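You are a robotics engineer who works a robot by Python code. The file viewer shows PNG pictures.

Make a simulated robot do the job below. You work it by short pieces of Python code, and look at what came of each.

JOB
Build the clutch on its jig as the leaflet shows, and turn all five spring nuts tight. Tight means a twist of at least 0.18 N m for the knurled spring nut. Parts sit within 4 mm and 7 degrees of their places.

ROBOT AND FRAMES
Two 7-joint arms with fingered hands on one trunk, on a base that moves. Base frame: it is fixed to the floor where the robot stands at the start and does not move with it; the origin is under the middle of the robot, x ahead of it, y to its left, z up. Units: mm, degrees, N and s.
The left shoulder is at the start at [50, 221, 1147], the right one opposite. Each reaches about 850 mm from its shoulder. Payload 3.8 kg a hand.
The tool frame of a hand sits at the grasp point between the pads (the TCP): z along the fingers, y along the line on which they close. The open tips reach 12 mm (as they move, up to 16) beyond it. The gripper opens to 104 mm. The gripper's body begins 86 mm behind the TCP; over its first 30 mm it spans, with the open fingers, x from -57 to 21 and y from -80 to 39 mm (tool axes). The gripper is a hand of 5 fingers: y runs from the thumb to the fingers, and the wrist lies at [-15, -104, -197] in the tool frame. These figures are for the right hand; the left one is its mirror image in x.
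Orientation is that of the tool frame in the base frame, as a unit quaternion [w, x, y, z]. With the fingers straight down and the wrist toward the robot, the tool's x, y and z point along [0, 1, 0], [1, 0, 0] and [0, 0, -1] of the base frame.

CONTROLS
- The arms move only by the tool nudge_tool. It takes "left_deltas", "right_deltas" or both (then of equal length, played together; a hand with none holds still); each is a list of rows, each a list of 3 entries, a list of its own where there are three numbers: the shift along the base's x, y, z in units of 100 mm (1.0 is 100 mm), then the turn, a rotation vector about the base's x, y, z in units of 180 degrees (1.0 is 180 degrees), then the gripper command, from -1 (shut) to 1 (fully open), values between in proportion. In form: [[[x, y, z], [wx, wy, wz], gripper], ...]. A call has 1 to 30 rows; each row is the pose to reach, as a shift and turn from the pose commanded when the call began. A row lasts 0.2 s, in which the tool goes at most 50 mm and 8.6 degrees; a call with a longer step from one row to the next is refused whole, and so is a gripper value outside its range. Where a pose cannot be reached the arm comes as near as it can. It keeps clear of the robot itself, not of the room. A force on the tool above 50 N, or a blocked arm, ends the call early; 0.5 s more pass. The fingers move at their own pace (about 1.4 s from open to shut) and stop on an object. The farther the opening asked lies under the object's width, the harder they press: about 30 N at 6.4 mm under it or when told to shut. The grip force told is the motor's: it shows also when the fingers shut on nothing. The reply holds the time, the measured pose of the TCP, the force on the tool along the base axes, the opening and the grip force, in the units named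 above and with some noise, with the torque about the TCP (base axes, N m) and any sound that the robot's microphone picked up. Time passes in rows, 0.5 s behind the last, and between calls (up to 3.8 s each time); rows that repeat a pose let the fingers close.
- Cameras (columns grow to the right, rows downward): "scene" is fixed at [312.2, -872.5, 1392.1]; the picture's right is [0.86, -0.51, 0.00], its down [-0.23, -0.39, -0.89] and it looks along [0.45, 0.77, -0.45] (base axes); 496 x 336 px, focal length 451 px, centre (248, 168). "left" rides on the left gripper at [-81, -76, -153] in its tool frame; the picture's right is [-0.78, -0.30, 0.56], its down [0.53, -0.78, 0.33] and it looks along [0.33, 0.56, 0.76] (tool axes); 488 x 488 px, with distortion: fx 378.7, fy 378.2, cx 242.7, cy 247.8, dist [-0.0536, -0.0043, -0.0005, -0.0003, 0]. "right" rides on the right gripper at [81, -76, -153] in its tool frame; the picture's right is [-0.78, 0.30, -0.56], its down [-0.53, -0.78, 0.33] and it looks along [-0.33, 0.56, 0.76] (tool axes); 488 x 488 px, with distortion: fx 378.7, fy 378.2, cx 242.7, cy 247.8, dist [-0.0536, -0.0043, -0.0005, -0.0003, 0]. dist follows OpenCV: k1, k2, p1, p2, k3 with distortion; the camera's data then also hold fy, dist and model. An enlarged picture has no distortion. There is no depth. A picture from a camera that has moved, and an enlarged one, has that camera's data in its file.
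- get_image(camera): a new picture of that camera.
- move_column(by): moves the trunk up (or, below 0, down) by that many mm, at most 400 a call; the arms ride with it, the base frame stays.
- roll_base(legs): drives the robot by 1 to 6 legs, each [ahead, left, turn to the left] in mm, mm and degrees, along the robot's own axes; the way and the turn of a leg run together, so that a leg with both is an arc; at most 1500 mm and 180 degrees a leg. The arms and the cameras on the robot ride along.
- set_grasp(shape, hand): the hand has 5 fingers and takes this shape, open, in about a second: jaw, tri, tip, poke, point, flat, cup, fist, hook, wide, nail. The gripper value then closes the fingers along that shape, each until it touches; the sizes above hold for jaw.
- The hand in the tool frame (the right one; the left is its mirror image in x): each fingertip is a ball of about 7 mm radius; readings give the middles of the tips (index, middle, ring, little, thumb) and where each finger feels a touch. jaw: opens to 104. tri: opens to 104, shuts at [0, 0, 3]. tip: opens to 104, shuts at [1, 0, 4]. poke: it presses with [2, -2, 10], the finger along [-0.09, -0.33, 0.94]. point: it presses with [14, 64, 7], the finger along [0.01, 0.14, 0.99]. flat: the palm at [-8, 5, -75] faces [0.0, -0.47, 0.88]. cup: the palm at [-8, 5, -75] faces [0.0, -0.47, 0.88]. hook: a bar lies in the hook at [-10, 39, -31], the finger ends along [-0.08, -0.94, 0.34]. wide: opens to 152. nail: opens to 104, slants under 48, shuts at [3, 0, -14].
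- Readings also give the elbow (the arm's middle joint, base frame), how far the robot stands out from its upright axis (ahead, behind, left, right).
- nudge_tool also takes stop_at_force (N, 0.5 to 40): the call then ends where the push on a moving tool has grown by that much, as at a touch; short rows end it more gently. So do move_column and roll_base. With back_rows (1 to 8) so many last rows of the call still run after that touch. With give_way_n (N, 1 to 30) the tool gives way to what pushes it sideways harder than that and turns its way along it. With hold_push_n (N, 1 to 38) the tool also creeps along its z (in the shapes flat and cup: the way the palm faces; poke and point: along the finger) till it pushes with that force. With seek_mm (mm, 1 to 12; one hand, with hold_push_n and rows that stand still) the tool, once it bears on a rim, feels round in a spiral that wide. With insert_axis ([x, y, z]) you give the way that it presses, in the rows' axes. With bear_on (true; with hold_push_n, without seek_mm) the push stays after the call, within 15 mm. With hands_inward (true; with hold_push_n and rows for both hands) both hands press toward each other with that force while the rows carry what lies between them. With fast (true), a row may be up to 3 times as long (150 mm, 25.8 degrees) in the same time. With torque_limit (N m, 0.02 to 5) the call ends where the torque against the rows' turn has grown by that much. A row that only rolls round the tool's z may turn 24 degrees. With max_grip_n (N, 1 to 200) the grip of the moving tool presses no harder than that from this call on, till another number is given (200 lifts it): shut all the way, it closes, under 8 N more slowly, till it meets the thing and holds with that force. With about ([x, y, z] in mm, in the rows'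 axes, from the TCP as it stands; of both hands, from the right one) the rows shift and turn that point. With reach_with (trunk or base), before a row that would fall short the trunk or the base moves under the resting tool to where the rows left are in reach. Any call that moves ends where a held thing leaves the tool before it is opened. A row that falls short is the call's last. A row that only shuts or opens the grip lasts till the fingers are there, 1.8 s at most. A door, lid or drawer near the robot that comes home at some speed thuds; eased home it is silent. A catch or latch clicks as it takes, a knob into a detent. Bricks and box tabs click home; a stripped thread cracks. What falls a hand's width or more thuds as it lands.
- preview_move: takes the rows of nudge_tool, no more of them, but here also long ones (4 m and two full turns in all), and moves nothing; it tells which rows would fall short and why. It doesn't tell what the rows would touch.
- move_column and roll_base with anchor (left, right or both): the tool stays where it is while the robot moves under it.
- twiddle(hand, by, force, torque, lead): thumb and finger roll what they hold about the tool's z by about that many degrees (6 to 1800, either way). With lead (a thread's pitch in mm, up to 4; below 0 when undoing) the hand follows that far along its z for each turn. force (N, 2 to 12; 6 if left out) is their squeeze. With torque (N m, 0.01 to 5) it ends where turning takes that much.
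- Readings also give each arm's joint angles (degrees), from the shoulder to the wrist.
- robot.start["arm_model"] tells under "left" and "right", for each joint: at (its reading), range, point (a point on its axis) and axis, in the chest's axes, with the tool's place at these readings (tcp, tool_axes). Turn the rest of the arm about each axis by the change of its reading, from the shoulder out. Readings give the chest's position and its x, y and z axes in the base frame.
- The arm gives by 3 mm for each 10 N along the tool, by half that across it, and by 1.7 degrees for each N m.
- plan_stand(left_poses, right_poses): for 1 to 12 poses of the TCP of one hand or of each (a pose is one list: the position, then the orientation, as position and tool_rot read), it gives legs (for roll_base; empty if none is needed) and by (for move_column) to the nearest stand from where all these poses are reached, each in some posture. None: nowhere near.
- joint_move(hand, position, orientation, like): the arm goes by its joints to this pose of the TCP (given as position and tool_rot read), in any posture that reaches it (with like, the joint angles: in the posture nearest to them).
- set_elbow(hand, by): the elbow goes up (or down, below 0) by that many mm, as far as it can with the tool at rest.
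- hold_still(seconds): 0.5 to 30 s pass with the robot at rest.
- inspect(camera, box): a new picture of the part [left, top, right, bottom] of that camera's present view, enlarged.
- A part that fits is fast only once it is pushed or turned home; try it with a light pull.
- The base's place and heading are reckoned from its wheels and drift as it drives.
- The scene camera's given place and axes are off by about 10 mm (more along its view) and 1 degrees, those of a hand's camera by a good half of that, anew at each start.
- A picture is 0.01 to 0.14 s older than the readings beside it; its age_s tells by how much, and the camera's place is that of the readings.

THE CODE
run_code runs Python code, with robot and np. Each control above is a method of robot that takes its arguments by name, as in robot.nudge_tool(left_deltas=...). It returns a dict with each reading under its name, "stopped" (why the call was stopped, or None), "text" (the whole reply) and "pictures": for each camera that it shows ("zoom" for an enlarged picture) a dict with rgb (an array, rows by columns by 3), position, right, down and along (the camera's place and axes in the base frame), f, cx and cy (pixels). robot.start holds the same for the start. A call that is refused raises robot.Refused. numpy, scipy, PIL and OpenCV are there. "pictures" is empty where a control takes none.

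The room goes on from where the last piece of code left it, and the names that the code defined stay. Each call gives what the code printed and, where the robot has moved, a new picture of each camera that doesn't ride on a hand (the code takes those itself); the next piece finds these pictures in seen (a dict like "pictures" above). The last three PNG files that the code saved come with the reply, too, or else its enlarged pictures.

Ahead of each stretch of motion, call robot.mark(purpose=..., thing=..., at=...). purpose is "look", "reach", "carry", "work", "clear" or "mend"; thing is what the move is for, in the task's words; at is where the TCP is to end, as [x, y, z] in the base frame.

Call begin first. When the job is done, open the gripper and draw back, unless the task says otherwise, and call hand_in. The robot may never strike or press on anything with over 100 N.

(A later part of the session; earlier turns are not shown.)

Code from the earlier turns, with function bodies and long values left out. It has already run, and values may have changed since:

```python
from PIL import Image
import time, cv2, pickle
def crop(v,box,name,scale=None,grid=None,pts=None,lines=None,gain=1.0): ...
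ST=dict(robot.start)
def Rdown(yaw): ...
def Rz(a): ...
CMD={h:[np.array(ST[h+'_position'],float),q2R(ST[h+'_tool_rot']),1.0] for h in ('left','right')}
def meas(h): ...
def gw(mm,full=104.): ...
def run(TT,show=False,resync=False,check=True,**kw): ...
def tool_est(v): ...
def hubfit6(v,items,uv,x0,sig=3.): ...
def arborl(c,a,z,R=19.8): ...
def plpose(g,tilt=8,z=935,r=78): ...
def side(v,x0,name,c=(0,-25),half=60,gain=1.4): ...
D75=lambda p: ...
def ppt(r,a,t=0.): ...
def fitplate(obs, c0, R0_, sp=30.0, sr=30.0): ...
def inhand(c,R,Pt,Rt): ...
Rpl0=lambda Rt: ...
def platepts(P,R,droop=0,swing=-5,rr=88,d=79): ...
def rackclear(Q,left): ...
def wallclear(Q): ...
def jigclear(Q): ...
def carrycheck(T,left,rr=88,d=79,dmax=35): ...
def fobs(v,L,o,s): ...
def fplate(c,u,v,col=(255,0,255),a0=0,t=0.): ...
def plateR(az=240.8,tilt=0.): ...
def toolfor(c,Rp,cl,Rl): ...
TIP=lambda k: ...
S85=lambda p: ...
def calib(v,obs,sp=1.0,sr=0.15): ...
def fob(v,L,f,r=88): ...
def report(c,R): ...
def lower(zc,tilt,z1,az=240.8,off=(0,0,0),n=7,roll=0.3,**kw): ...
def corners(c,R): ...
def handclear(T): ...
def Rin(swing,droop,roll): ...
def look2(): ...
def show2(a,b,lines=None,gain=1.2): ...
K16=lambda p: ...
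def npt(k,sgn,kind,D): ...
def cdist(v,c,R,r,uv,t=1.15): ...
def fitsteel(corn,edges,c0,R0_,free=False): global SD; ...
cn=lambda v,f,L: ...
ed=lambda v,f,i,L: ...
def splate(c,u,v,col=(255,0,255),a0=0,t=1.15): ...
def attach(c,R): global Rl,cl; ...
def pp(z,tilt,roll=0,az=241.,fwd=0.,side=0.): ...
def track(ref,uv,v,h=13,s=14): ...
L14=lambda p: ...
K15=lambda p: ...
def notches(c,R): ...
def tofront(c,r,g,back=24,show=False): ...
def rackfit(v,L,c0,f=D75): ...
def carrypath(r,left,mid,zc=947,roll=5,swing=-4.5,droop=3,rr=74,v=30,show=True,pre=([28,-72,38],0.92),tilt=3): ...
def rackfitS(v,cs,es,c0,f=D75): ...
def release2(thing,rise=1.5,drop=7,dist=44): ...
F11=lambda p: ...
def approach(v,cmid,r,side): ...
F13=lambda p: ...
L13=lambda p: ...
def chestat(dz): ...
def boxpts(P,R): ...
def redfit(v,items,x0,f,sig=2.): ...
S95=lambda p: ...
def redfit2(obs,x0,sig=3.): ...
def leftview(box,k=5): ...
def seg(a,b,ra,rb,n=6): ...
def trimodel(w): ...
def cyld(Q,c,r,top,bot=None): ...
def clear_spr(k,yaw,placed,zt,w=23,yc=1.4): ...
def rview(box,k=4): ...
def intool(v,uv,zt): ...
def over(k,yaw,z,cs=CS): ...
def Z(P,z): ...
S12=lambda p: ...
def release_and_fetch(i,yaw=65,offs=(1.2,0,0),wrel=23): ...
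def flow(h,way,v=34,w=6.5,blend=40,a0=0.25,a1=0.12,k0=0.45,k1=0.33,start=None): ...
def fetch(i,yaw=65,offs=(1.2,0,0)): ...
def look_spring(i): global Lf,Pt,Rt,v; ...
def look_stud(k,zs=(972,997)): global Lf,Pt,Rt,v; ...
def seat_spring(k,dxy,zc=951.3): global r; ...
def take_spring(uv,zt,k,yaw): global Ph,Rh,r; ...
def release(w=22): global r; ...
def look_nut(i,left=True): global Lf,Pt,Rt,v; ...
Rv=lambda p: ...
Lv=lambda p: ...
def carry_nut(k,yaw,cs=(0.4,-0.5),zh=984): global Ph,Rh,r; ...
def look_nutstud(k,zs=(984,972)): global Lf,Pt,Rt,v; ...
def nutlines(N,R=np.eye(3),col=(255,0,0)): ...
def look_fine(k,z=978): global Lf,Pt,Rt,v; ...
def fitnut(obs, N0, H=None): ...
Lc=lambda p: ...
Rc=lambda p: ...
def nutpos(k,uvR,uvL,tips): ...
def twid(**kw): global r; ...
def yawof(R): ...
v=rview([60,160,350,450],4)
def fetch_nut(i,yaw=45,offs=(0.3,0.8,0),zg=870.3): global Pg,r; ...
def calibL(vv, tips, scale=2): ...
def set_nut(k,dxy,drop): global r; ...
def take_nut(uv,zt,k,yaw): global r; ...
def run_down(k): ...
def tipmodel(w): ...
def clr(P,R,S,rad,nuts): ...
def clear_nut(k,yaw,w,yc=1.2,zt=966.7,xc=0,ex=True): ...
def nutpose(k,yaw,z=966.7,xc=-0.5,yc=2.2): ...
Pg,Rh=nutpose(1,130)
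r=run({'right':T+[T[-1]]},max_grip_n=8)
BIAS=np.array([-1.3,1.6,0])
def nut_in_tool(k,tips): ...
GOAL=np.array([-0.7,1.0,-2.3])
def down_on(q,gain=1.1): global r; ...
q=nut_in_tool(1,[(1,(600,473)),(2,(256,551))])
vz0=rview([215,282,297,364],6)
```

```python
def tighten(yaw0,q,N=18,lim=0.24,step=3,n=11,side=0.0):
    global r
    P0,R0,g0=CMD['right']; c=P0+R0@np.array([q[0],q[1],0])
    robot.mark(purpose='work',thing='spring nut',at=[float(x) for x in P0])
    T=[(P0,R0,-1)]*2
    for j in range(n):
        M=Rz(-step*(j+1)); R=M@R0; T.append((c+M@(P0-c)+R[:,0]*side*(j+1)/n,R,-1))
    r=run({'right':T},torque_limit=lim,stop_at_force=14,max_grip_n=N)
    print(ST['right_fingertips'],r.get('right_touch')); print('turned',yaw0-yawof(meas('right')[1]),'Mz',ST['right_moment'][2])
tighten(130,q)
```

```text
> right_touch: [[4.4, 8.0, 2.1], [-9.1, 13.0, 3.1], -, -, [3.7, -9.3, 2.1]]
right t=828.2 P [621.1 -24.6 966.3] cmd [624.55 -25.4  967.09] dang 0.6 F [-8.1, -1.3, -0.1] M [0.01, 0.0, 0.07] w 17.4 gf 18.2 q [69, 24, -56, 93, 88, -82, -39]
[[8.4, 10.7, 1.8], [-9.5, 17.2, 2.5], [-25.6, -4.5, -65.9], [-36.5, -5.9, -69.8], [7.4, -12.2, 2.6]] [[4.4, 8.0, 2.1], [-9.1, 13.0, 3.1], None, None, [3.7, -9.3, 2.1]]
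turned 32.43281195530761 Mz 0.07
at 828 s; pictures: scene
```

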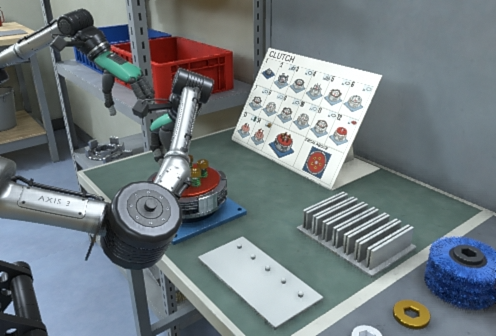

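```python
print(r['text'])
P0,R0,g0=CMD['right']
r=run({'right':[(P0,R0,gw(31))]*2},max_grip_n=18); print(ST['right_fingertips'],r.get('right_touch'))
vz1=rview([150,230,330,410],4); print(crop(vz1,[0,0,vz1.img.shape[1],vz1.img.shape[0]],'a.png',scale=1.35,gain=1.3))
LT=leftview([255,70,375,190],6)
print(crop(LT,[0,0,LT.img.shape[1],LT.img.shape[0]],'c.png',scale=1.35,gain=1.2,pts=[TIP(j) for j in range(5)]))
```

```text
clock: 828.2
left_position: [587.7, 120.8, 1050.7]
left_tool_rot: [0.001, 0.923, 0.384, 0.003]
left_force: [0.6, 0.0, -0.7]
left_moment: [-0.03, 0.01, 0.04]
left_width: 60.0
left_grasp_force: 0.0
left_shape: wide
left_fingertips: [[-6.1, 37.5, 3.5], [11.4, 36.7, 3.1], [26.3, 37.9, -0.4], [43.3, 39.5, -12.3], [0.4, -38.1, 3.0]]
left_joint angles: [64.0, 67.6, -40.6, 126.6, 85.7, -75.4, 8.6]
left_elbow: [320.2, 434.2, 1123.3]
right_position: [621.1, -24.6, 966.3]
right_tool_rot: [0.0, -0.066, 0.998, -0.001]
right_force: [-8.1, -1.3, -0.1]
right_moment: [0.01, 0.0, 0.07]
right_width: 17.4
right_grasp_force: 18.2
right_shape: tri
right_fingertips: [[8.4, 10.7, 1.8], [-9.5, 17.2, 2.5], [-25.6, -4.5, -65.9], [-36.5, -5.9, -69.8], [7.4, -12.2, 2.6]]
right_touch: [[4.4, 8.0, 2.1], [-9.1, 13.0, 3.1], -, -, [3.7, -9.3, 2.1]]
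right_joint angles: [68.8, 24.2, -56.2, 92.6, 87.7, -82.0, -38.6]
right_elbow: [454.5, -368.9, 1058.4]
right joints allow a turn about the tool's z of: [160.0, -130.0]
trunk travel left (down, up): [-250.0, 206.0]
robot x, y, heading: [158.3, -51.8, 0.4]
stands out: [543.0, 352.0, 560.0, 396.0]
chest position: [160.5, -51.4, 1178.2]
chest axes: [[0.9937, 0.0029, -0.1118], [-0.0029, 1.0, 0.0002], [0.1118, 0.0001, 0.9937]]
  > right_mean force: [-2.02, -0.06, 0.42]
  > right_touch: [-, -, -, -, [2.7, -33.2, -3.2]]
right t=830.3 P [622.5 -22.8 965.9] cmd [624.55 -25.4  967.09] dang 0.5 F [-0.1, 2.0, 1.7] M [-0.03, 0.02, -0.01] w 30.2 gf 0.2 q [69, 24, -56, 92, 88, -82, -38]
[[8.5, 22.2, 4.1], [-8.8, 23.1, 3.4], [-25.1, -6.1, -56.3], [-36.0, -9.0, -61.3], [-0.6, -23.3, 3.2]] [None, None, None, None, [2.7, -33.2, -3.2]]
(0, 0, 1.35)
(0, 0, 1.35)
at 830 s; pictures: scene, a.png, c.png
```

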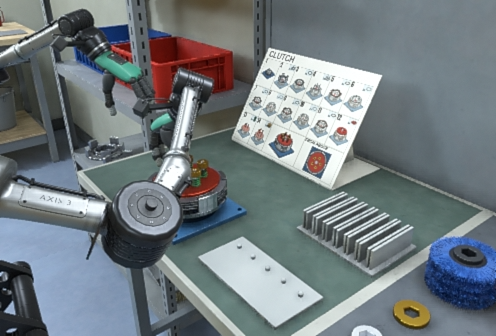

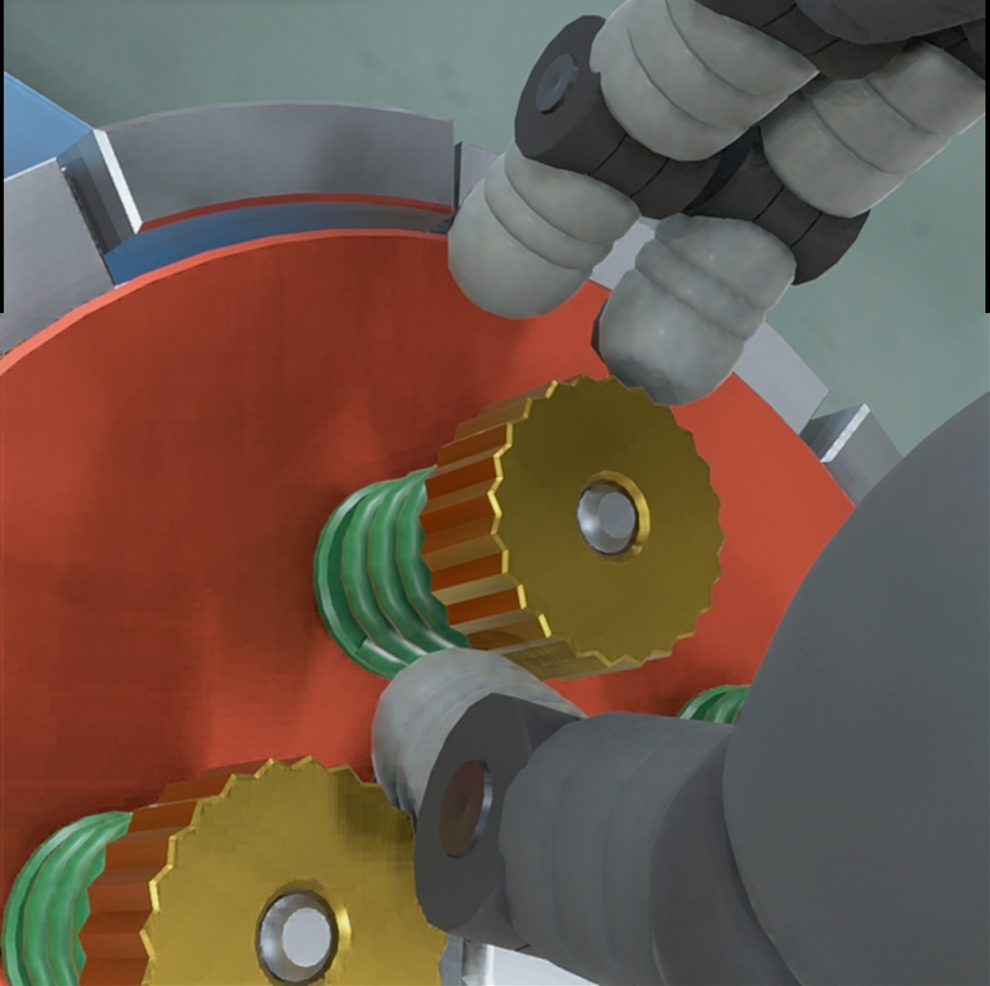

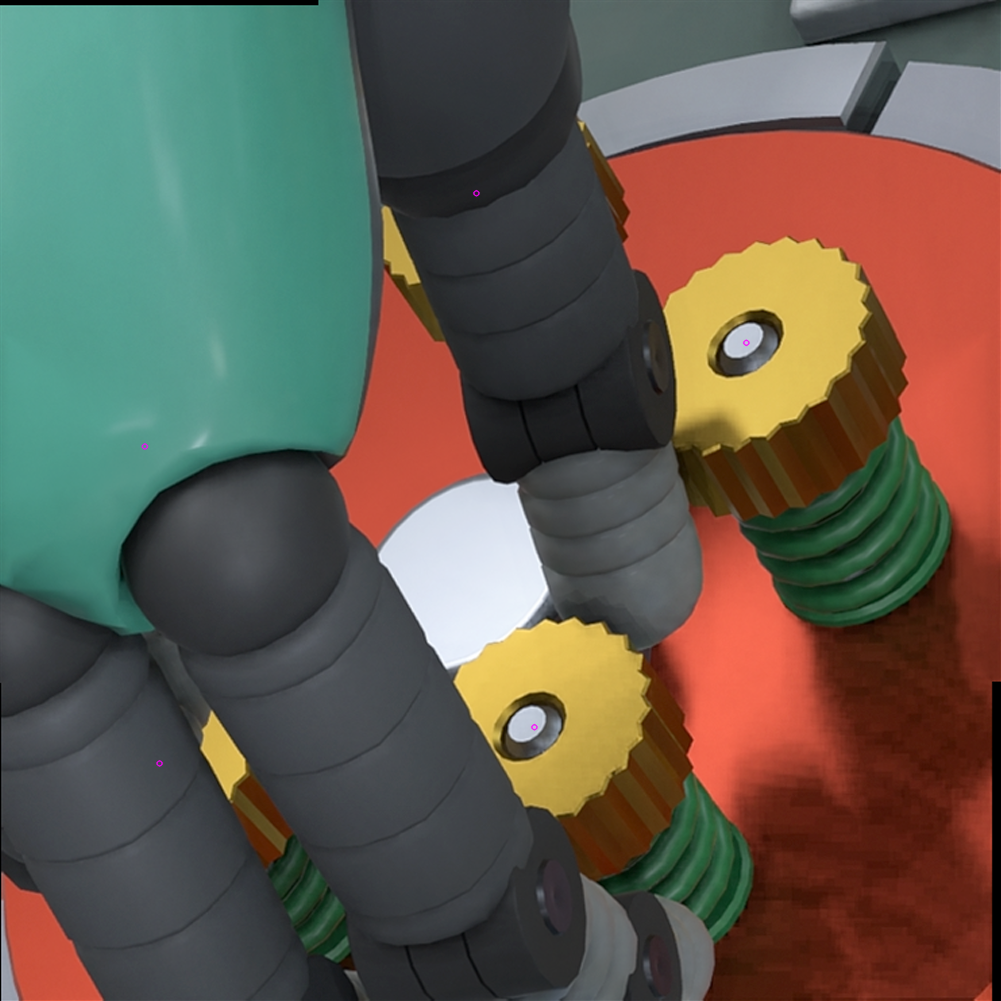

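```python
print(intool(vz0,np.array((505,432))/2,-1.7)-BIAS, intool(v,(600,473),-1.7)-BIAS)
v=vz1
q=nut_in_tool(1,[(1,np.array((616,516))/1.35),(2,np.array((307,936))/1.35)])
P0,R0,g0=CMD['right']; Pm,Rm=meas('right'); y0=yawof(R0)
c=P0+R0@np.array([q[0],q[1],0])      # the nut's axis in commanded coordinates
def at_nut(c,yaw,z,goal=GOAL):
    R=Rdown(yaw); return Z(c-R@np.array([goal[0],goal[1],0]),z),R,gw(30)
z=P0[2]-(q[2]-GOAL[2])
print(c,z)
robot.mark(purpose='mend',thing='spring nut',at=[float(x) for x in at_nut(c,134,z)[0]])
Ta=[at_nut(c,y,z) for y in(101,107,115,123,131,138,141,140,137,134,134)]
# fold in the centring over the first rows
Ta[0]=((Ta[0][0]+P0)/2,Ta[0][1],gw(30))
r=run({'right':Ta},max_grip_n=18); print(ST['right_fingertips'],r.get('right_touch'),ST['chest position'])
def look_r():
    global v
    v=rview([110,240,330,420],4); print(crop(v,[0,0,v.img.shape[1],v.img.shape[0]],'a.png',scale=1.0,gain=1.2,pts=[TIP(j) for j in range(5)]))
look_r()
```

```text
[-1.07  1.46 -1.7 ] [-0.79  1.41 -1.7 ]
cam [-1.55 -2.03 -1.5  -0.07  0.02  0.16] [0.21 0.19]
tool [622.07 -24.94 964.27] nut top in tool [-4.25 -1.   -2.73]
[628.88 -25.87 967.09] 967.5199296815268
right t=832.6 P [628.7 -27.1 967.8] cmd [629.07 -27.08 967.52] dang 0.5 F [0.4, -0.4, 3.2] M [-0.13, -0.01, 0.01] w 29.3 gf 0.1 q [80, 15, -66, 70, 104, -97, -78]
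[[8.5, 22.2, 4.1], [-9.4, 21.7, 3.9], [-25.4, -7.0, -55.6], [-36.9, -8.7, -61.9], [-0.6, -23.3, 3.2]] None [161.2, -50.2, 1178.0]
(0, 0, 1.0)
at 833 s; pictures: scene, a.png
```

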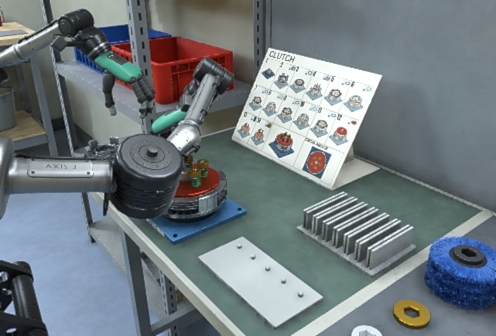

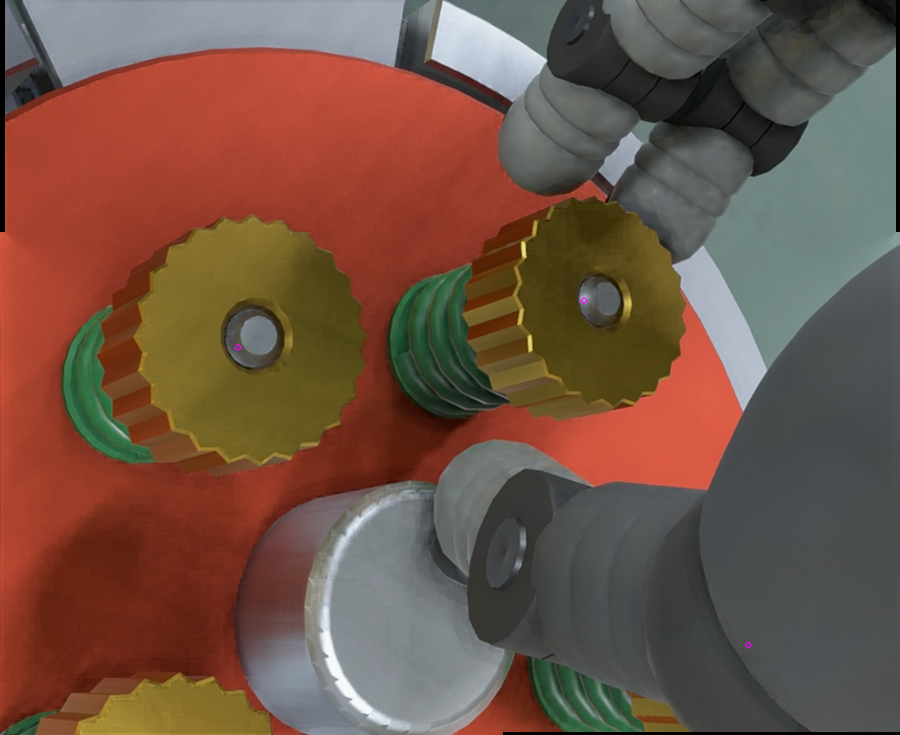

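```python
q=nut_in_tool(1,[(1,(607,299)),(2,(259,335))])
look_r()
```

```text
cam [ 0.31 -0.97 -3.4   0.01 -0.    0.32] [0.5  0.46]
tool [629.56 -28.5  964.47] nut top in tool [-0.67  3.33 -2.56]
(0, 0, 1.0)
at 833 s; pictures: a.png
```

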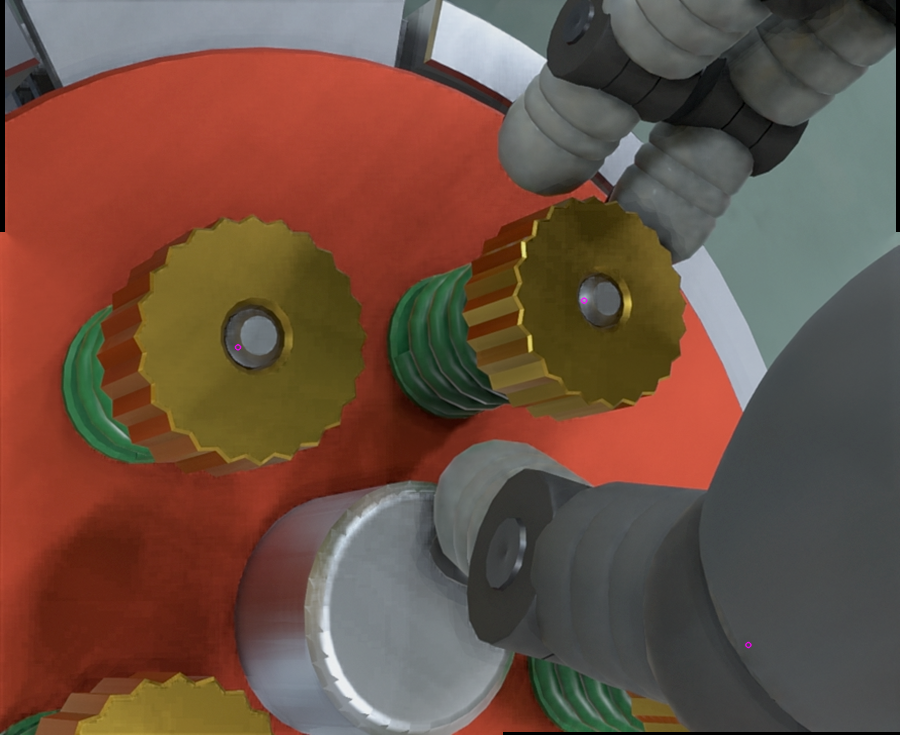

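```python
def tighten(q,N=20,lim=0.24,angs=(4.5,13.5,22.5,31.5,36),dz=0.0):
    global r
    P0,R0,g0=CMD['right']; d=q-GOAL; d[2]=0; P1=P0+R0@d+[0,0,dz]; yaw0=yawof(R0)
    robot.mark(purpose='work',thing='spring nut',at=[float(x) for x in P1])
    T=[(P1,R0,gw(27)),(P1,R0,-1),(P1,R0,-1)]+[(P1,Rz(-a)@R0,-1) for a in angs]
    t0=ST['clock']
    r=run({'right':T},torque_limit=lim,max_grip_n=N)
    print(ST['right_fingertips'],r.get('right_touch')); print('turned',yaw0-yawof(meas('right')[1]),'Mz',ST['right_moment'][2],'chest',ST['chest position'])
tighten(q,dz=0.8)
```

```text
> right_touch: [[7.2, 10.6, 3.9], [-7.4, 12.5, 4.0], -, -, [-4.0, -11.4, 2.2]]
right t=834.9 P [625.2 -25.5 968.2] cmd [627.43 -25.43 968.32] dang 0.4 F [-3.6, -1.8, -0.8] M [0.02, 0.02, 0.21] w 16.2 gf 19.7 q [76, 27, -65, 92, 95, -76, -40]
[[10.7, 14.0, 3.9], [-7.8, 18.1, 3.9], [-25.1, -4.7, -64.9], [-36.2, -5.9, -70.2], [-5.1, -16.6, 1.9]] [[7.2, 10.6, 3.9], [-7.4, 12.5, 4.0], None, None, [-4.0, -11.4, 2.2]]
turned 35.62462437986679 Mz 0.21 chest [161.3, -50.3, 1178.1]
at 835 s; pictures: scene
```

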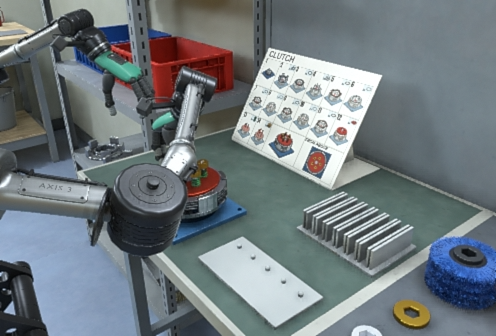

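```python
P1,R0,g0=CMD['right']
r=run({'right':[(P1,Rz(-a)@R0,-1) for a in(5,12)]},max_grip_n=20)
print(ST['right_fingertips'],r.get('right_touch'),'Mz',ST['right_moment'][2])
P1,R0,g0=CMD['right']
r=run({'right':[(P1,R0,gw(27))]},max_grip_n=20)
print(ST['right_fingertips'],r.get('right_touch'),'Mz',ST['right_moment'][2])
look_r()
LT=leftview([255,70,375,190],6)
print(crop(LT,[0,0,LT.img.shape[1],LT.img.shape[0]],'c.png',scale=1.35,gain=1.2,pts=[TIP(j) for j in range(5)]))
```

```text
> right_touch: [[6.6, 9.5, 2.6], [-6.4, 12.8, 3.7], -, -, [2.5, -10.6, 2.5]]
right t=835.8 P [626.1 -23.4 968.3] cmd [627.43 -25.43 968.32] dang 0.4 F [-6.2, 2.3, -0.2] M [0.02, 0.05, 0.15] w 17.5 gf 20.2 q [75, 30, -65, 98, 88, -71, -26]
[[8.2, 12.9, 2.7], [-7.8, 18.1, 3.9], [-24.4, -3.9, -66.2], [-37.3, -6.1, -69.9], [4.7, -14.1, 1.3]] [[6.6, 9.5, 2.6], [-6.4, 12.8, 3.7], None, None, [2.5, -10.6, 2.5]] Mz 0.15
  > right_mean force: [-5.13, 7.91, 0.7]
  > right_touch: [-, -, -, -, [-6.3, -38.2, -3.2]]
right t=837.7 P [628.2 -24.1 968. ] cmd [627.43 -25.43 968.32] dang 0.4 F [2.9, 0.9, 0.1] M [0.01, 0.02, 0.13] w 36.5 gf 0.0 q [75, 30, -65, 98, 88, -71, -26]
[[9.8, 21.2, 3.8], [-9.6, 20.7, 3.5], [-25.8, -7.1, -55.3], [-37.3, -8.2, -61.9], [-12.6, -36.0, 2.0]] [None, None, None, None, [-6.3, -38.2, -3.2]] Mz 0.13
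(0, 0, 1.0)
(0, 0, 1.35)
at 838 s; pictures: scene, a.png, c.png
```

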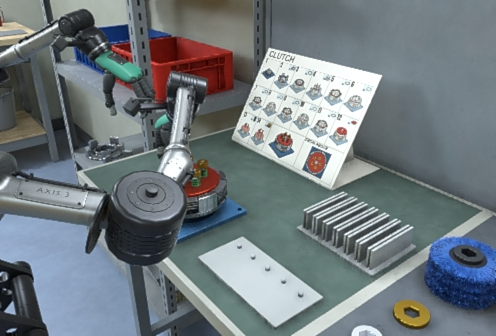

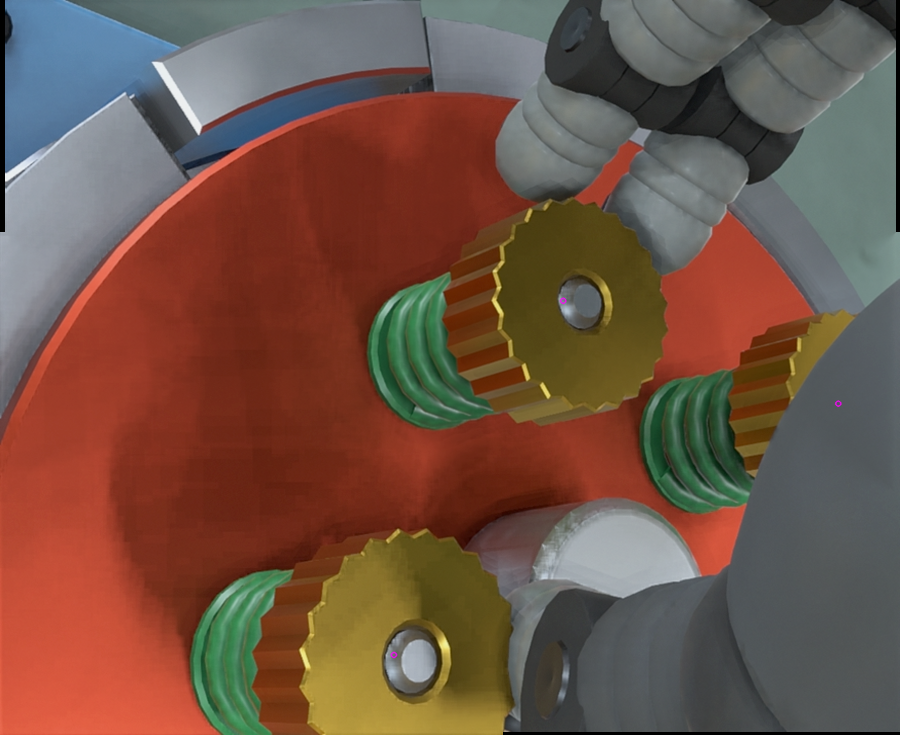

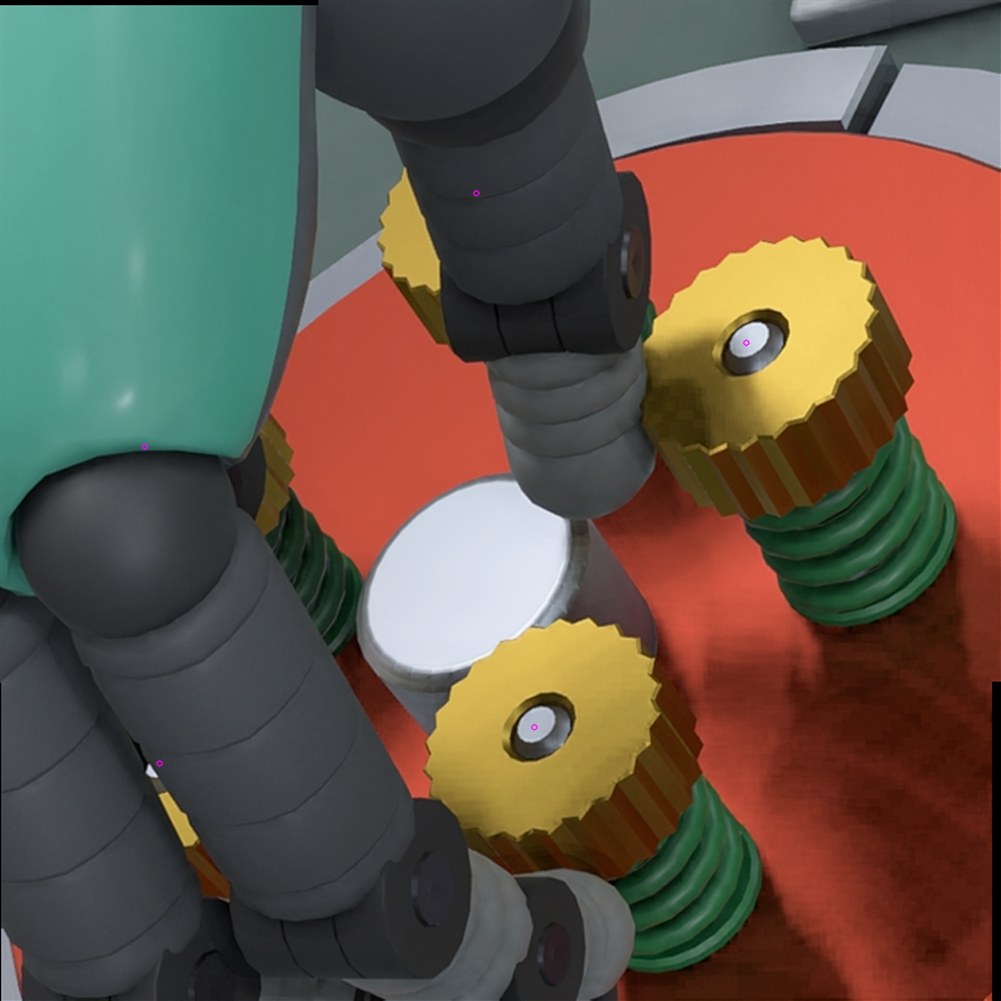

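```python
q=nut_in_tool(1,[(1,(585,300)),(2,(420,661))])
P0,R0,g0=CMD['right']
c=P0+R0@np.array([q[0],q[1],0]); z=P0[2]-(q[2]-(-1.6)); print(c,z,yawof(R0))
robot.mark(purpose='work',thing='spring nut',at=[float(x) for x in at_nut(c,138,z)[0]])
Ta=[at_nut(c,y,z) for y in(90,96,104,112,120,128,136,142,144,142,139,138)]
Ta[0]=((Ta[0][0]+P0)/2,Ta[0][1],gw(28))
r=run({'right':Ta+[Ta[-1]]},max_grip_n=24); print(ST['right_fingertips'],r.get('right_touch'),ST['chest position'])
look_r()
```

```text
cam [-1.27  0.29 -3.43  0.04  0.   -0.1 ] [0.14 0.13]
tool [627.46 -26.72 964.92] nut top in tool [ 1.48  1.53 -2.06]
[626.06 -23.8  968.32] 968.7800769811179 86.0
right t=840.7 P [626.8 -25.2 969.1] cmd [626.34 -24.99 968.78] dang 0.1 F [-0.1, -0.3, 0.2] M [-0.01, -0.02, -0.01] w 27.6 gf 0.0 q [83, 14, -69, 69, 108, -97, -82]
[[8.1, 21.5, 3.6], [-8.9, 23.4, 4.1], [-25.8, -7.1, -55.3], [-36.6, -8.8, -61.8], [0.4, -22.7, 3.2]] None [162.0, -50.5, 1178.4]
(0, 0, 1.0)
at 841 s; pictures: scene, a.png
```

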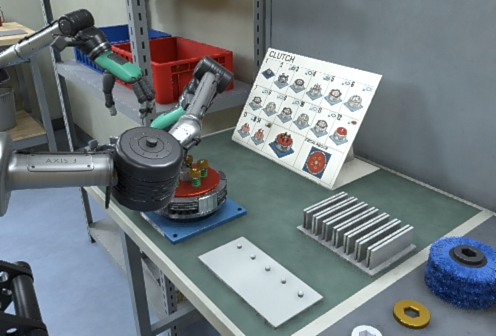

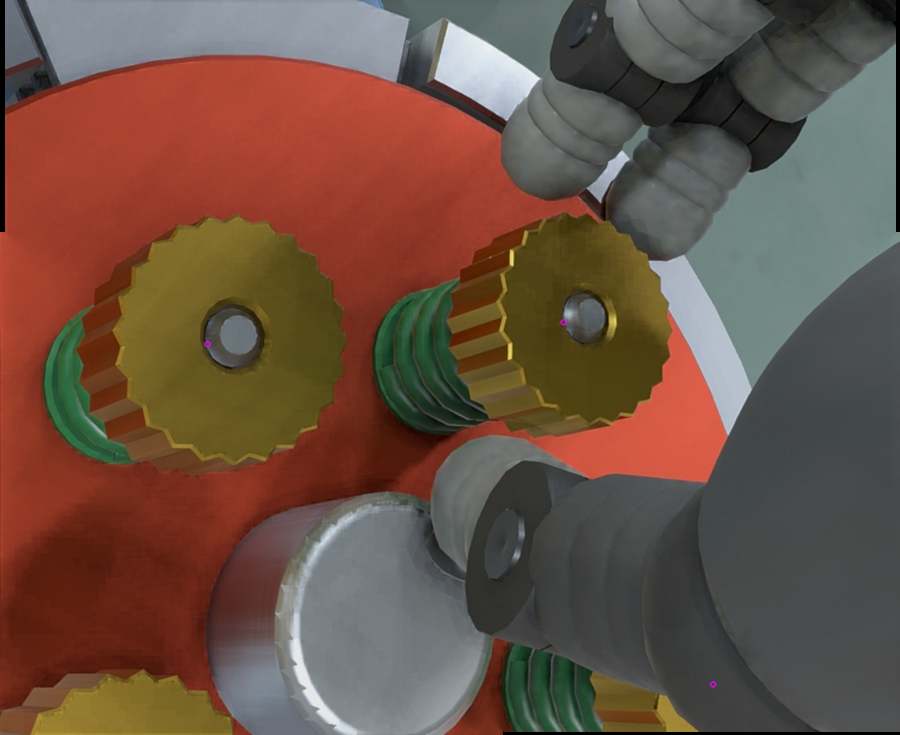

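```python
q=nut_in_tool(1,[(1,(591,317)),(2,(238,331))])
def letgo(w=27,back=8):
    global r
    P1,R0,g0=CMD['right']
    r=run({'right':[(P1,Rz(back*0.6)@R0,gw(w)),(P1,Rz(back)@R0,gw(w))]})
    print(ST['right_fingertips'],r.get('right_touch'))
tighten(q,N=24,lim=0.23,angs=(4.5,13.5,22.5,31,36,36))
letgo()
look_r()
```

```text
cam [ 0.27 -2.4  -2.49  0.01 -0.01  0.22] [0.3  0.29]
tool [628.23 -26.37 965.92] nut top in tool [-0.27  0.79 -1.08]
  > right_touch: [[5.6, 11.3, 4.7], [-6.5, 14.4, 3.9], -, -, [-0.8, -10.8, 3.5]]
right t=843.7 P [625.7 -26.2 968.7] cmd [626.21 -25.45 968.78] dang 0.4 F [-1.3, -3.8, -0.4] M [-0.02, 0.01, 0.22] w 14.1 gf 23.7 q [79, 27, -69, 89, 100, -76, -45]
[[8.4, 13.6, 3.9], [-8.4, 18.3, 4.7], [-25.7, -5.9, -66.2], [-36.0, -6.3, -71.1], [-2.1, -15.2, 2.8]] [[5.6, 11.3, 4.7], [-6.5, 14.4, 3.9], None, None, [-0.8, -10.8, 3.5]]
turned 35.71195967029951 Mz 0.22 chest [162.9, -50.7, 1178.3]
right t=844.6 P [627.8 -24.2 968.9] cmd [626.21 -25.45 968.78] dang 0.2 F [-0.4, -0.9, -0.1] M [0.01, 0.0, -0.01] w 21.1 gf 0.0 q [79, 24, -68, 85, 102, -80, -54]
[[10.2, 17.7, 4.3], [-8.5, 21.0, 4.2], [-25.7, -5.9, -66.2], [-36.0, -6.3, -71.1], [-0.8, -18.6, 3.5]] None
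(0, 0, 1.0)
at 845 s; pictures: scene, a.png
```

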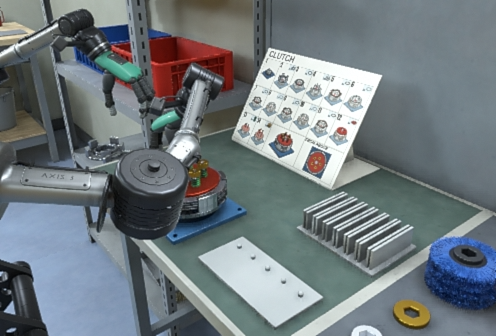

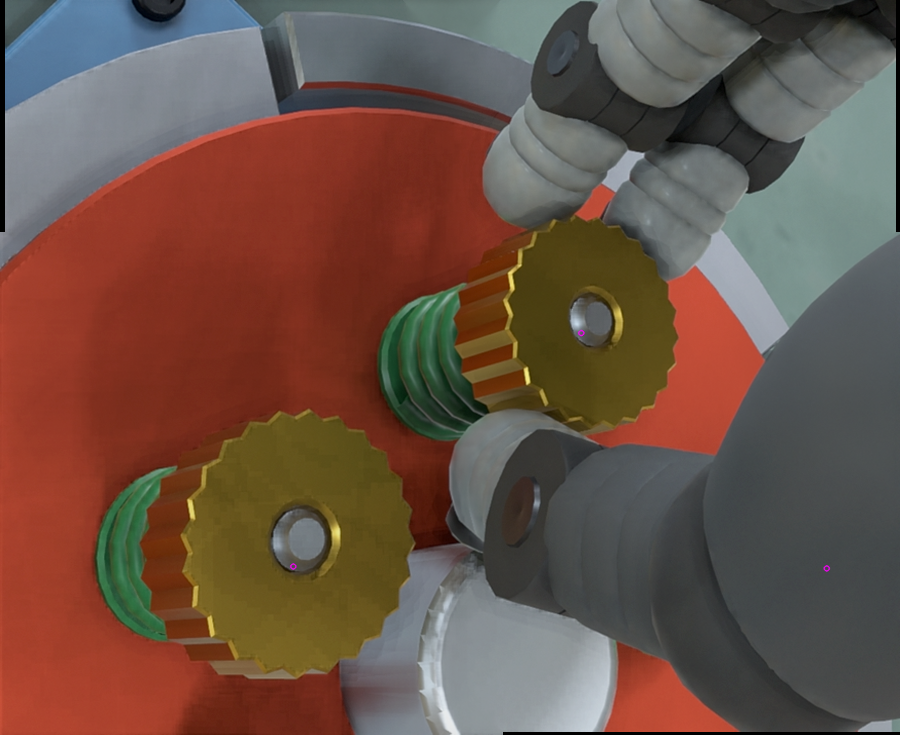

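```python
print([k for k in ST if k not in robot.start])
from scipy.ndimage import map_coordinates
def rect(vv,uv,z=967.0,half=16,ppm=14):
    c=vv.onz(np.array(uv,float),z); n=int(2*half*ppm)
    xs=(np.arange(n)-n/2+0.5)/ppm
    X,Y=np.meshgrid(xs,-xs); P=np.stack([c[0]+X,c[1]+Y,np.full_like(X,z)],-1).reshape(-1,3)
    U_=vv.proj(P).reshape(n,n,2).astype(np.float32)
    return cv2.remap(vv.img,U_[...,0],U_[...,1],cv2.INTER_CUBIC)
def phase(im,ppm=14,r0=11.6,r1=12.5,m=24):
    n=im.shape[0]; g=im.astype(float); g=(g[...,0]+g[...,1])/2-g[...,2]+0.5*g.mean(-1)
    th=np.radians(np.arange(0,360,0.5)); s=0
    for rr in np.linspace(r0,r1,5):
        s=s+map_coordinates(g,[n/2-0.5-rr*ppm*np.sin(th),n/2-0.5+rr*ppm*np.cos(th)],order=1)
    c=(s*np.exp(-1j*m*th)).mean(); return (np.degrees(-np.angle(c))/m)%(360/m),abs(c)
vz2=rview([215,282,297,364],6)
cz2=vz2.proj(v.onz(np.array((599,320)),967.0))
ims=[rect(vz0,np.array((500,433))/2),rect(vz1,np.array((612,516))/1.35),rect(LT,np.array((538,726))/1.35),rect(vz2,cz2)]
print([phase(i) for i in ims])
out=np.vstack([np.hstack(ims[:2]),np.hstack(ims[2:])]); out=np.clip(255*(out/255.)**(1/1.4),0,255).astype(np.uint8)
Image.fromarray(out).save('a.png')
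```

```text
["left joints allow a turn about the tool's z of", 'left_touch', 'left_mean force', 'right_mean force', 'stopped in row 6 (left hand)', 'right hand out of reach, approached as far as the arm can', "right joints allow a turn about the tool's z of", 'right_touch', 'left hand out of reach, approached as far as the arm can', 'stopped in row 5 (left hand)', 'stopped in row 8 (left hand)', 'stopped in row 8 (right hand)', 'stopped in row 6 (right hand)', 'stopped in row 9 (left hand)', 'stopped in row 4 (right hand)', 'stopped in row 5 (right hand)', 'stopped in row 7 (right hand)', 'stopped in row 12 (right hand)', 'stopped in row 11 (right hand)', 'fingers rolled', 'strokes', 'stopped in row 14 (right hand)', 'stopped in row 15 (right hand)']
[(np.float64(13.663635749549965), np.float64(23.77349469407704)), (np.float64(4.763087959131869), np.float64(12.08190826392651)), (np.float64(8.813006846236778), np.float64(58.485992270991986)), (np.float64(14.763408977498989), np.float64(14.652112638553405))]
at 845 s; pictures: a.png
```

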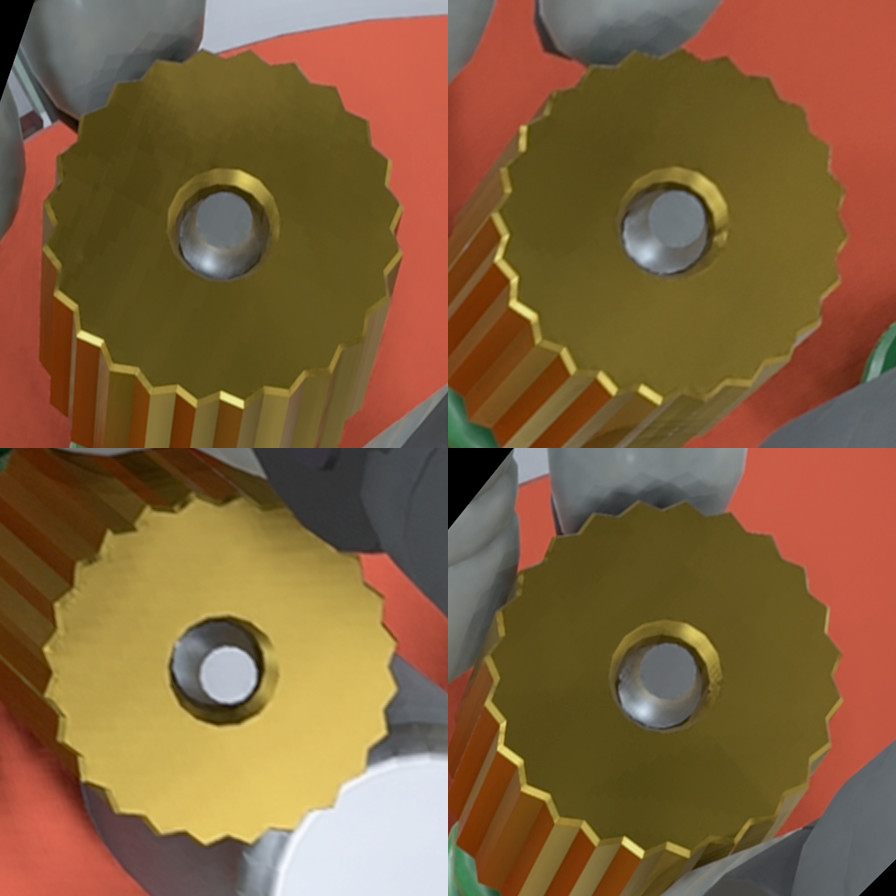

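```python
ims=[rect(vz0,np.array((500,433))/2,half=5,ppm=48),rect(vz1,np.array((612,516))/1.35,half=5,ppm=48),rect(LT,np.array((538,726))/1.35,half=5,ppm=48),rect(vz2,cz2,half=5,ppm=48)]
out=np.vstack([np.hstack(ims[:2]),np.hstack(ims[2:])]).astype(float)
out=np.clip(255*(out/200.)**(1/1.3),0,255).astype(np.uint8)
Image.fromarray(out).save('a.png')
```

```text
at 845 s; pictures: a.png
```

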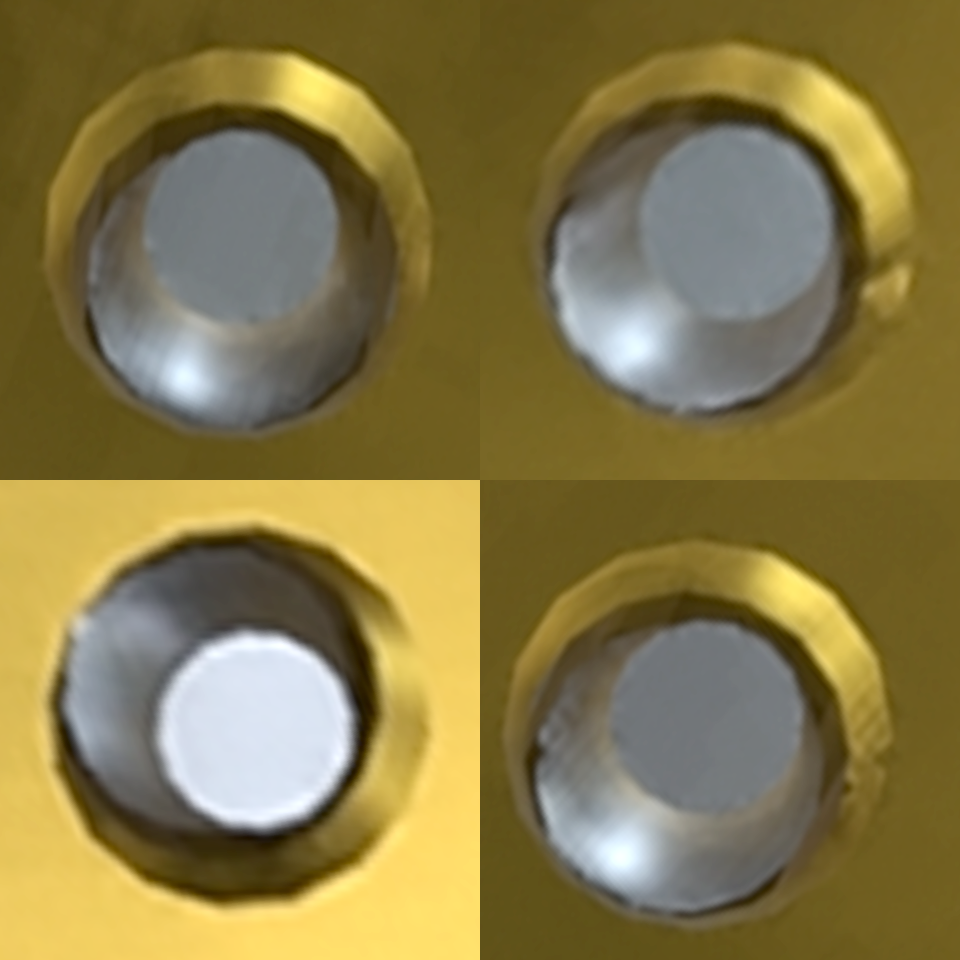

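```python
def clear2(k,yaw,w,ztop=-1.0,yc=1.2,xc=-0.5,ex=3):
    yb=w/2+7.25; out=[]
    R=Rdown(yaw); P=Z(TIP(k),967.0+ztop)-R@np.array([xc,yc,0])
    for S in (seg((8.7,yb,3.9),(8.7,yb+9.3,-10),7.3,8.3)+[(np.array((8.7+dx,yb+5,9.5)),2) for dx in(-3,3)],seg((-9,yb,3.9),(-9,yb+9.3+ex,-10),7.3,8.3),seg((0,-yb,3),(0,-yb-8,-17),7.5,8.8)):
        Q=P+np.array([s[0] for s in S])@R.T; rad=np.array([s[1] for s in S])
        out.append(min((cyld(Q,TIP(j),12.6,967,955.4)-rad).min() for j in range(5) if j!=k))
    return min(out)
ys=list(range(-25,135,5))
print('        ',' '.join('%3d'%y for y in ys))
for k in(3,0,2,4):
    for w in(27,15): print('%3d w=%d'%(61+72*k,w),' '.join('%3d'%round(clear2(k,y,w)) for y in ys))
```

```text
-25 -20 -15 -10  -5   0   5  10  15  20  25  30  35  40  45  50  55  60  65  70  75  80  85  90  95 100 105 110 115 120 125 130
277 w=27   0   0   1   2   4   3   1   0  -1  -1  -2  -1   0   1  -1  -2  -2  -3  -3  -2  -1   1   2   4   7   6   4   2   1  -1  -1  -2
277 w=15   6   6   6   7   6   5   4   3   3   3   3   4   4   4   3   2   2   1   1   2   2   3   4   6   7   7   6   5   4   3   3   3
 61 w=27   2   4   4   2   1   0   0   0   0   1   2   3   5   7   9  11  13  15  15  13  10   8   6   5   3   2   1   0   0   0   1   1
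 61 w=15   4   5   7   7   6   6   6   6   6   6   7   8   9  10  11  13  14  16  16  14  13  11  10   9   8   7   6   6   6   6   6   6
205 w=27  -1  -2  -3  -3  -2  -2   0   1   3   5   7   5   3   1   0  -1  -1  -2  -1  -1   1   0  -2  -2  -3  -3  -2  -1   0   2   4   3
205 w=15   3   2   2   1   2   2   3   4   5   6   8   6   5   4   4   3   3   3   4   4   5   4   3   2   2   1   2   2   3   4   6   7
349 w=27   9  12  14  16  14  12  10   8   6   4   3   1   1   0   0   0   1   2   3   3   2   0  -1  -1  -2  -1  -1   0   0  -1  -2  -3
349 w=15  12  13  15  16  15  14  12  11   9   8   7   7   6   6   6   6   6   7   7   6   5   4   3   3   3   3   4   5   4   3   2   2
at 845 s; pictures: none, as the robot has not moved
```

```python
GOAL=np.array([-0.5,1.1,-1.3])
def hop(k,yaw,pre=5,off=(0,0)):
    global r,Rh
    P0,R0,g0=CMD['right']
    Pg,Rh=nutpose(k,yaw,z=968,xc=-0.5,yc=1.6); Pg=Pg+[off[0],off[1],0]
    robot.mark(purpose='reach',thing='spring nut',at=[float(x) for x in Pg])
    T=flow('right',[(Z(P0,994),None,None),(Z(Pg,994),Rdown(yaw+pre),gw(28.5)),(Z(Pg,982.5),Rh,None)],v=16,w=6,blend=[10,7],a0=0.35,a1=0.3)
    print([(int(np.hypot(*(p[:2]-P0[:2]))),int(p[2])) for p,_,g in T])
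    r=run({'right':T+[T[-1]]}); print(ST['right_fingertips'],r.get('right_touch'))
    look_full()
def look_full():
    global v
    v=rview([110,200,350,440],4); print(crop(v,[0,0,v.img.shape[1],v.img.shape[0]],'a.png',scale=1.0,gain=1.2,pts=[TIP(j) for j in range(5)]))
hop(3,110)
```

```text
[(0, 975), (0, 986), (12, 994), (27, 994), (43, 994), (58, 994), (69, 993), (72, 987), (72, 982)]
right t=846.8 P [659.2 -90.  981.8] cmd [658.11 -90.8  982.5 ] dang 0.0 F [0.0, 0.0, -0.3] M [-0.02, 0.01, 0.0] w 28.0 gf 0.0 q [81, 30, -66, 80, 106, -86, -62]
[[9.3, 21.6, 4.1], [-7.2, 21.3, 3.6], [-25.1, -6.7, -55.8], [-35.9, -7.8, -62.0], [-1.1, -22.4, 2.7]] None
(0, 0, 1.0)
at 847 s; pictures: scene, a.png
```

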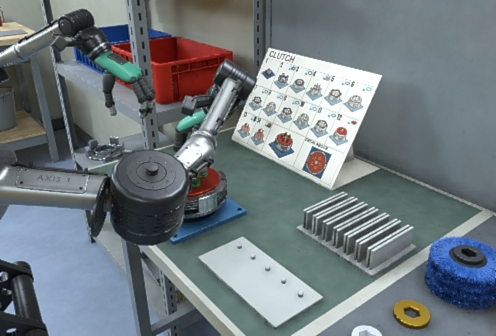

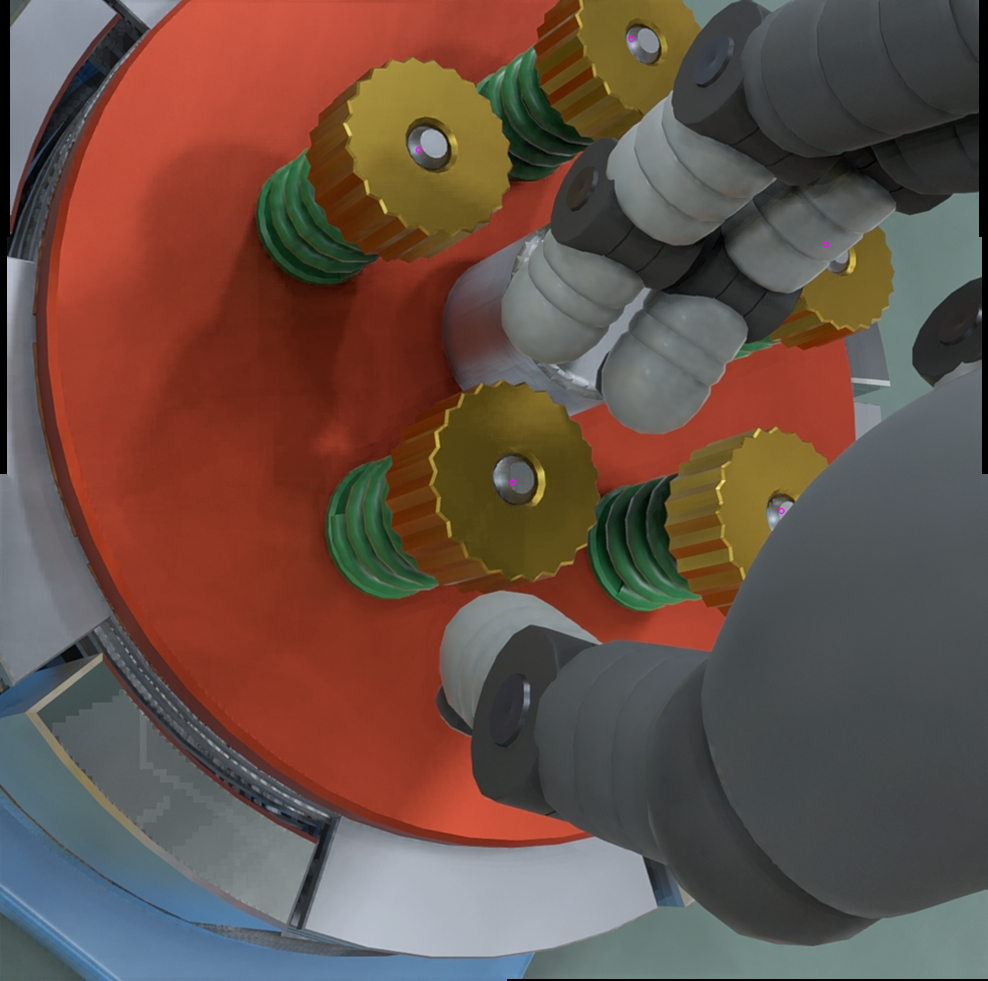

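```python
q=nut_in_tool(3,[(3,(519,478)),(2,(433,142)),(1,(648,41))])
down_on(q)
look_full()
```

```text
cam [ 1.91 -1.5  -1.12 -0.05 -0.08  1.28] [0.21 0.29 0.27]
tool [660.15 -92.1  979.15] nut top in tool [ 2.19  1.98 12.14]
right t=848.2 P [655.7 -90.  968.3] cmd [655.   -90.89 969.06] dang 0.1 F [1.1, 0.6, -0.7] M [0.0, 0.03, 0.01] w 28.0 gf 0.1 q [79, 30, -66, 81, 106, -85, -62]
[[9.3, 21.6, 4.1], [-7.2, 21.3, 3.6], [-25.1, -6.7, -55.8], [-35.9, -7.8, -62.0], [-1.1, -22.4, 2.7]] None
(0, 0, 1.0)
at 848 s; pictures: scene, a.png
```

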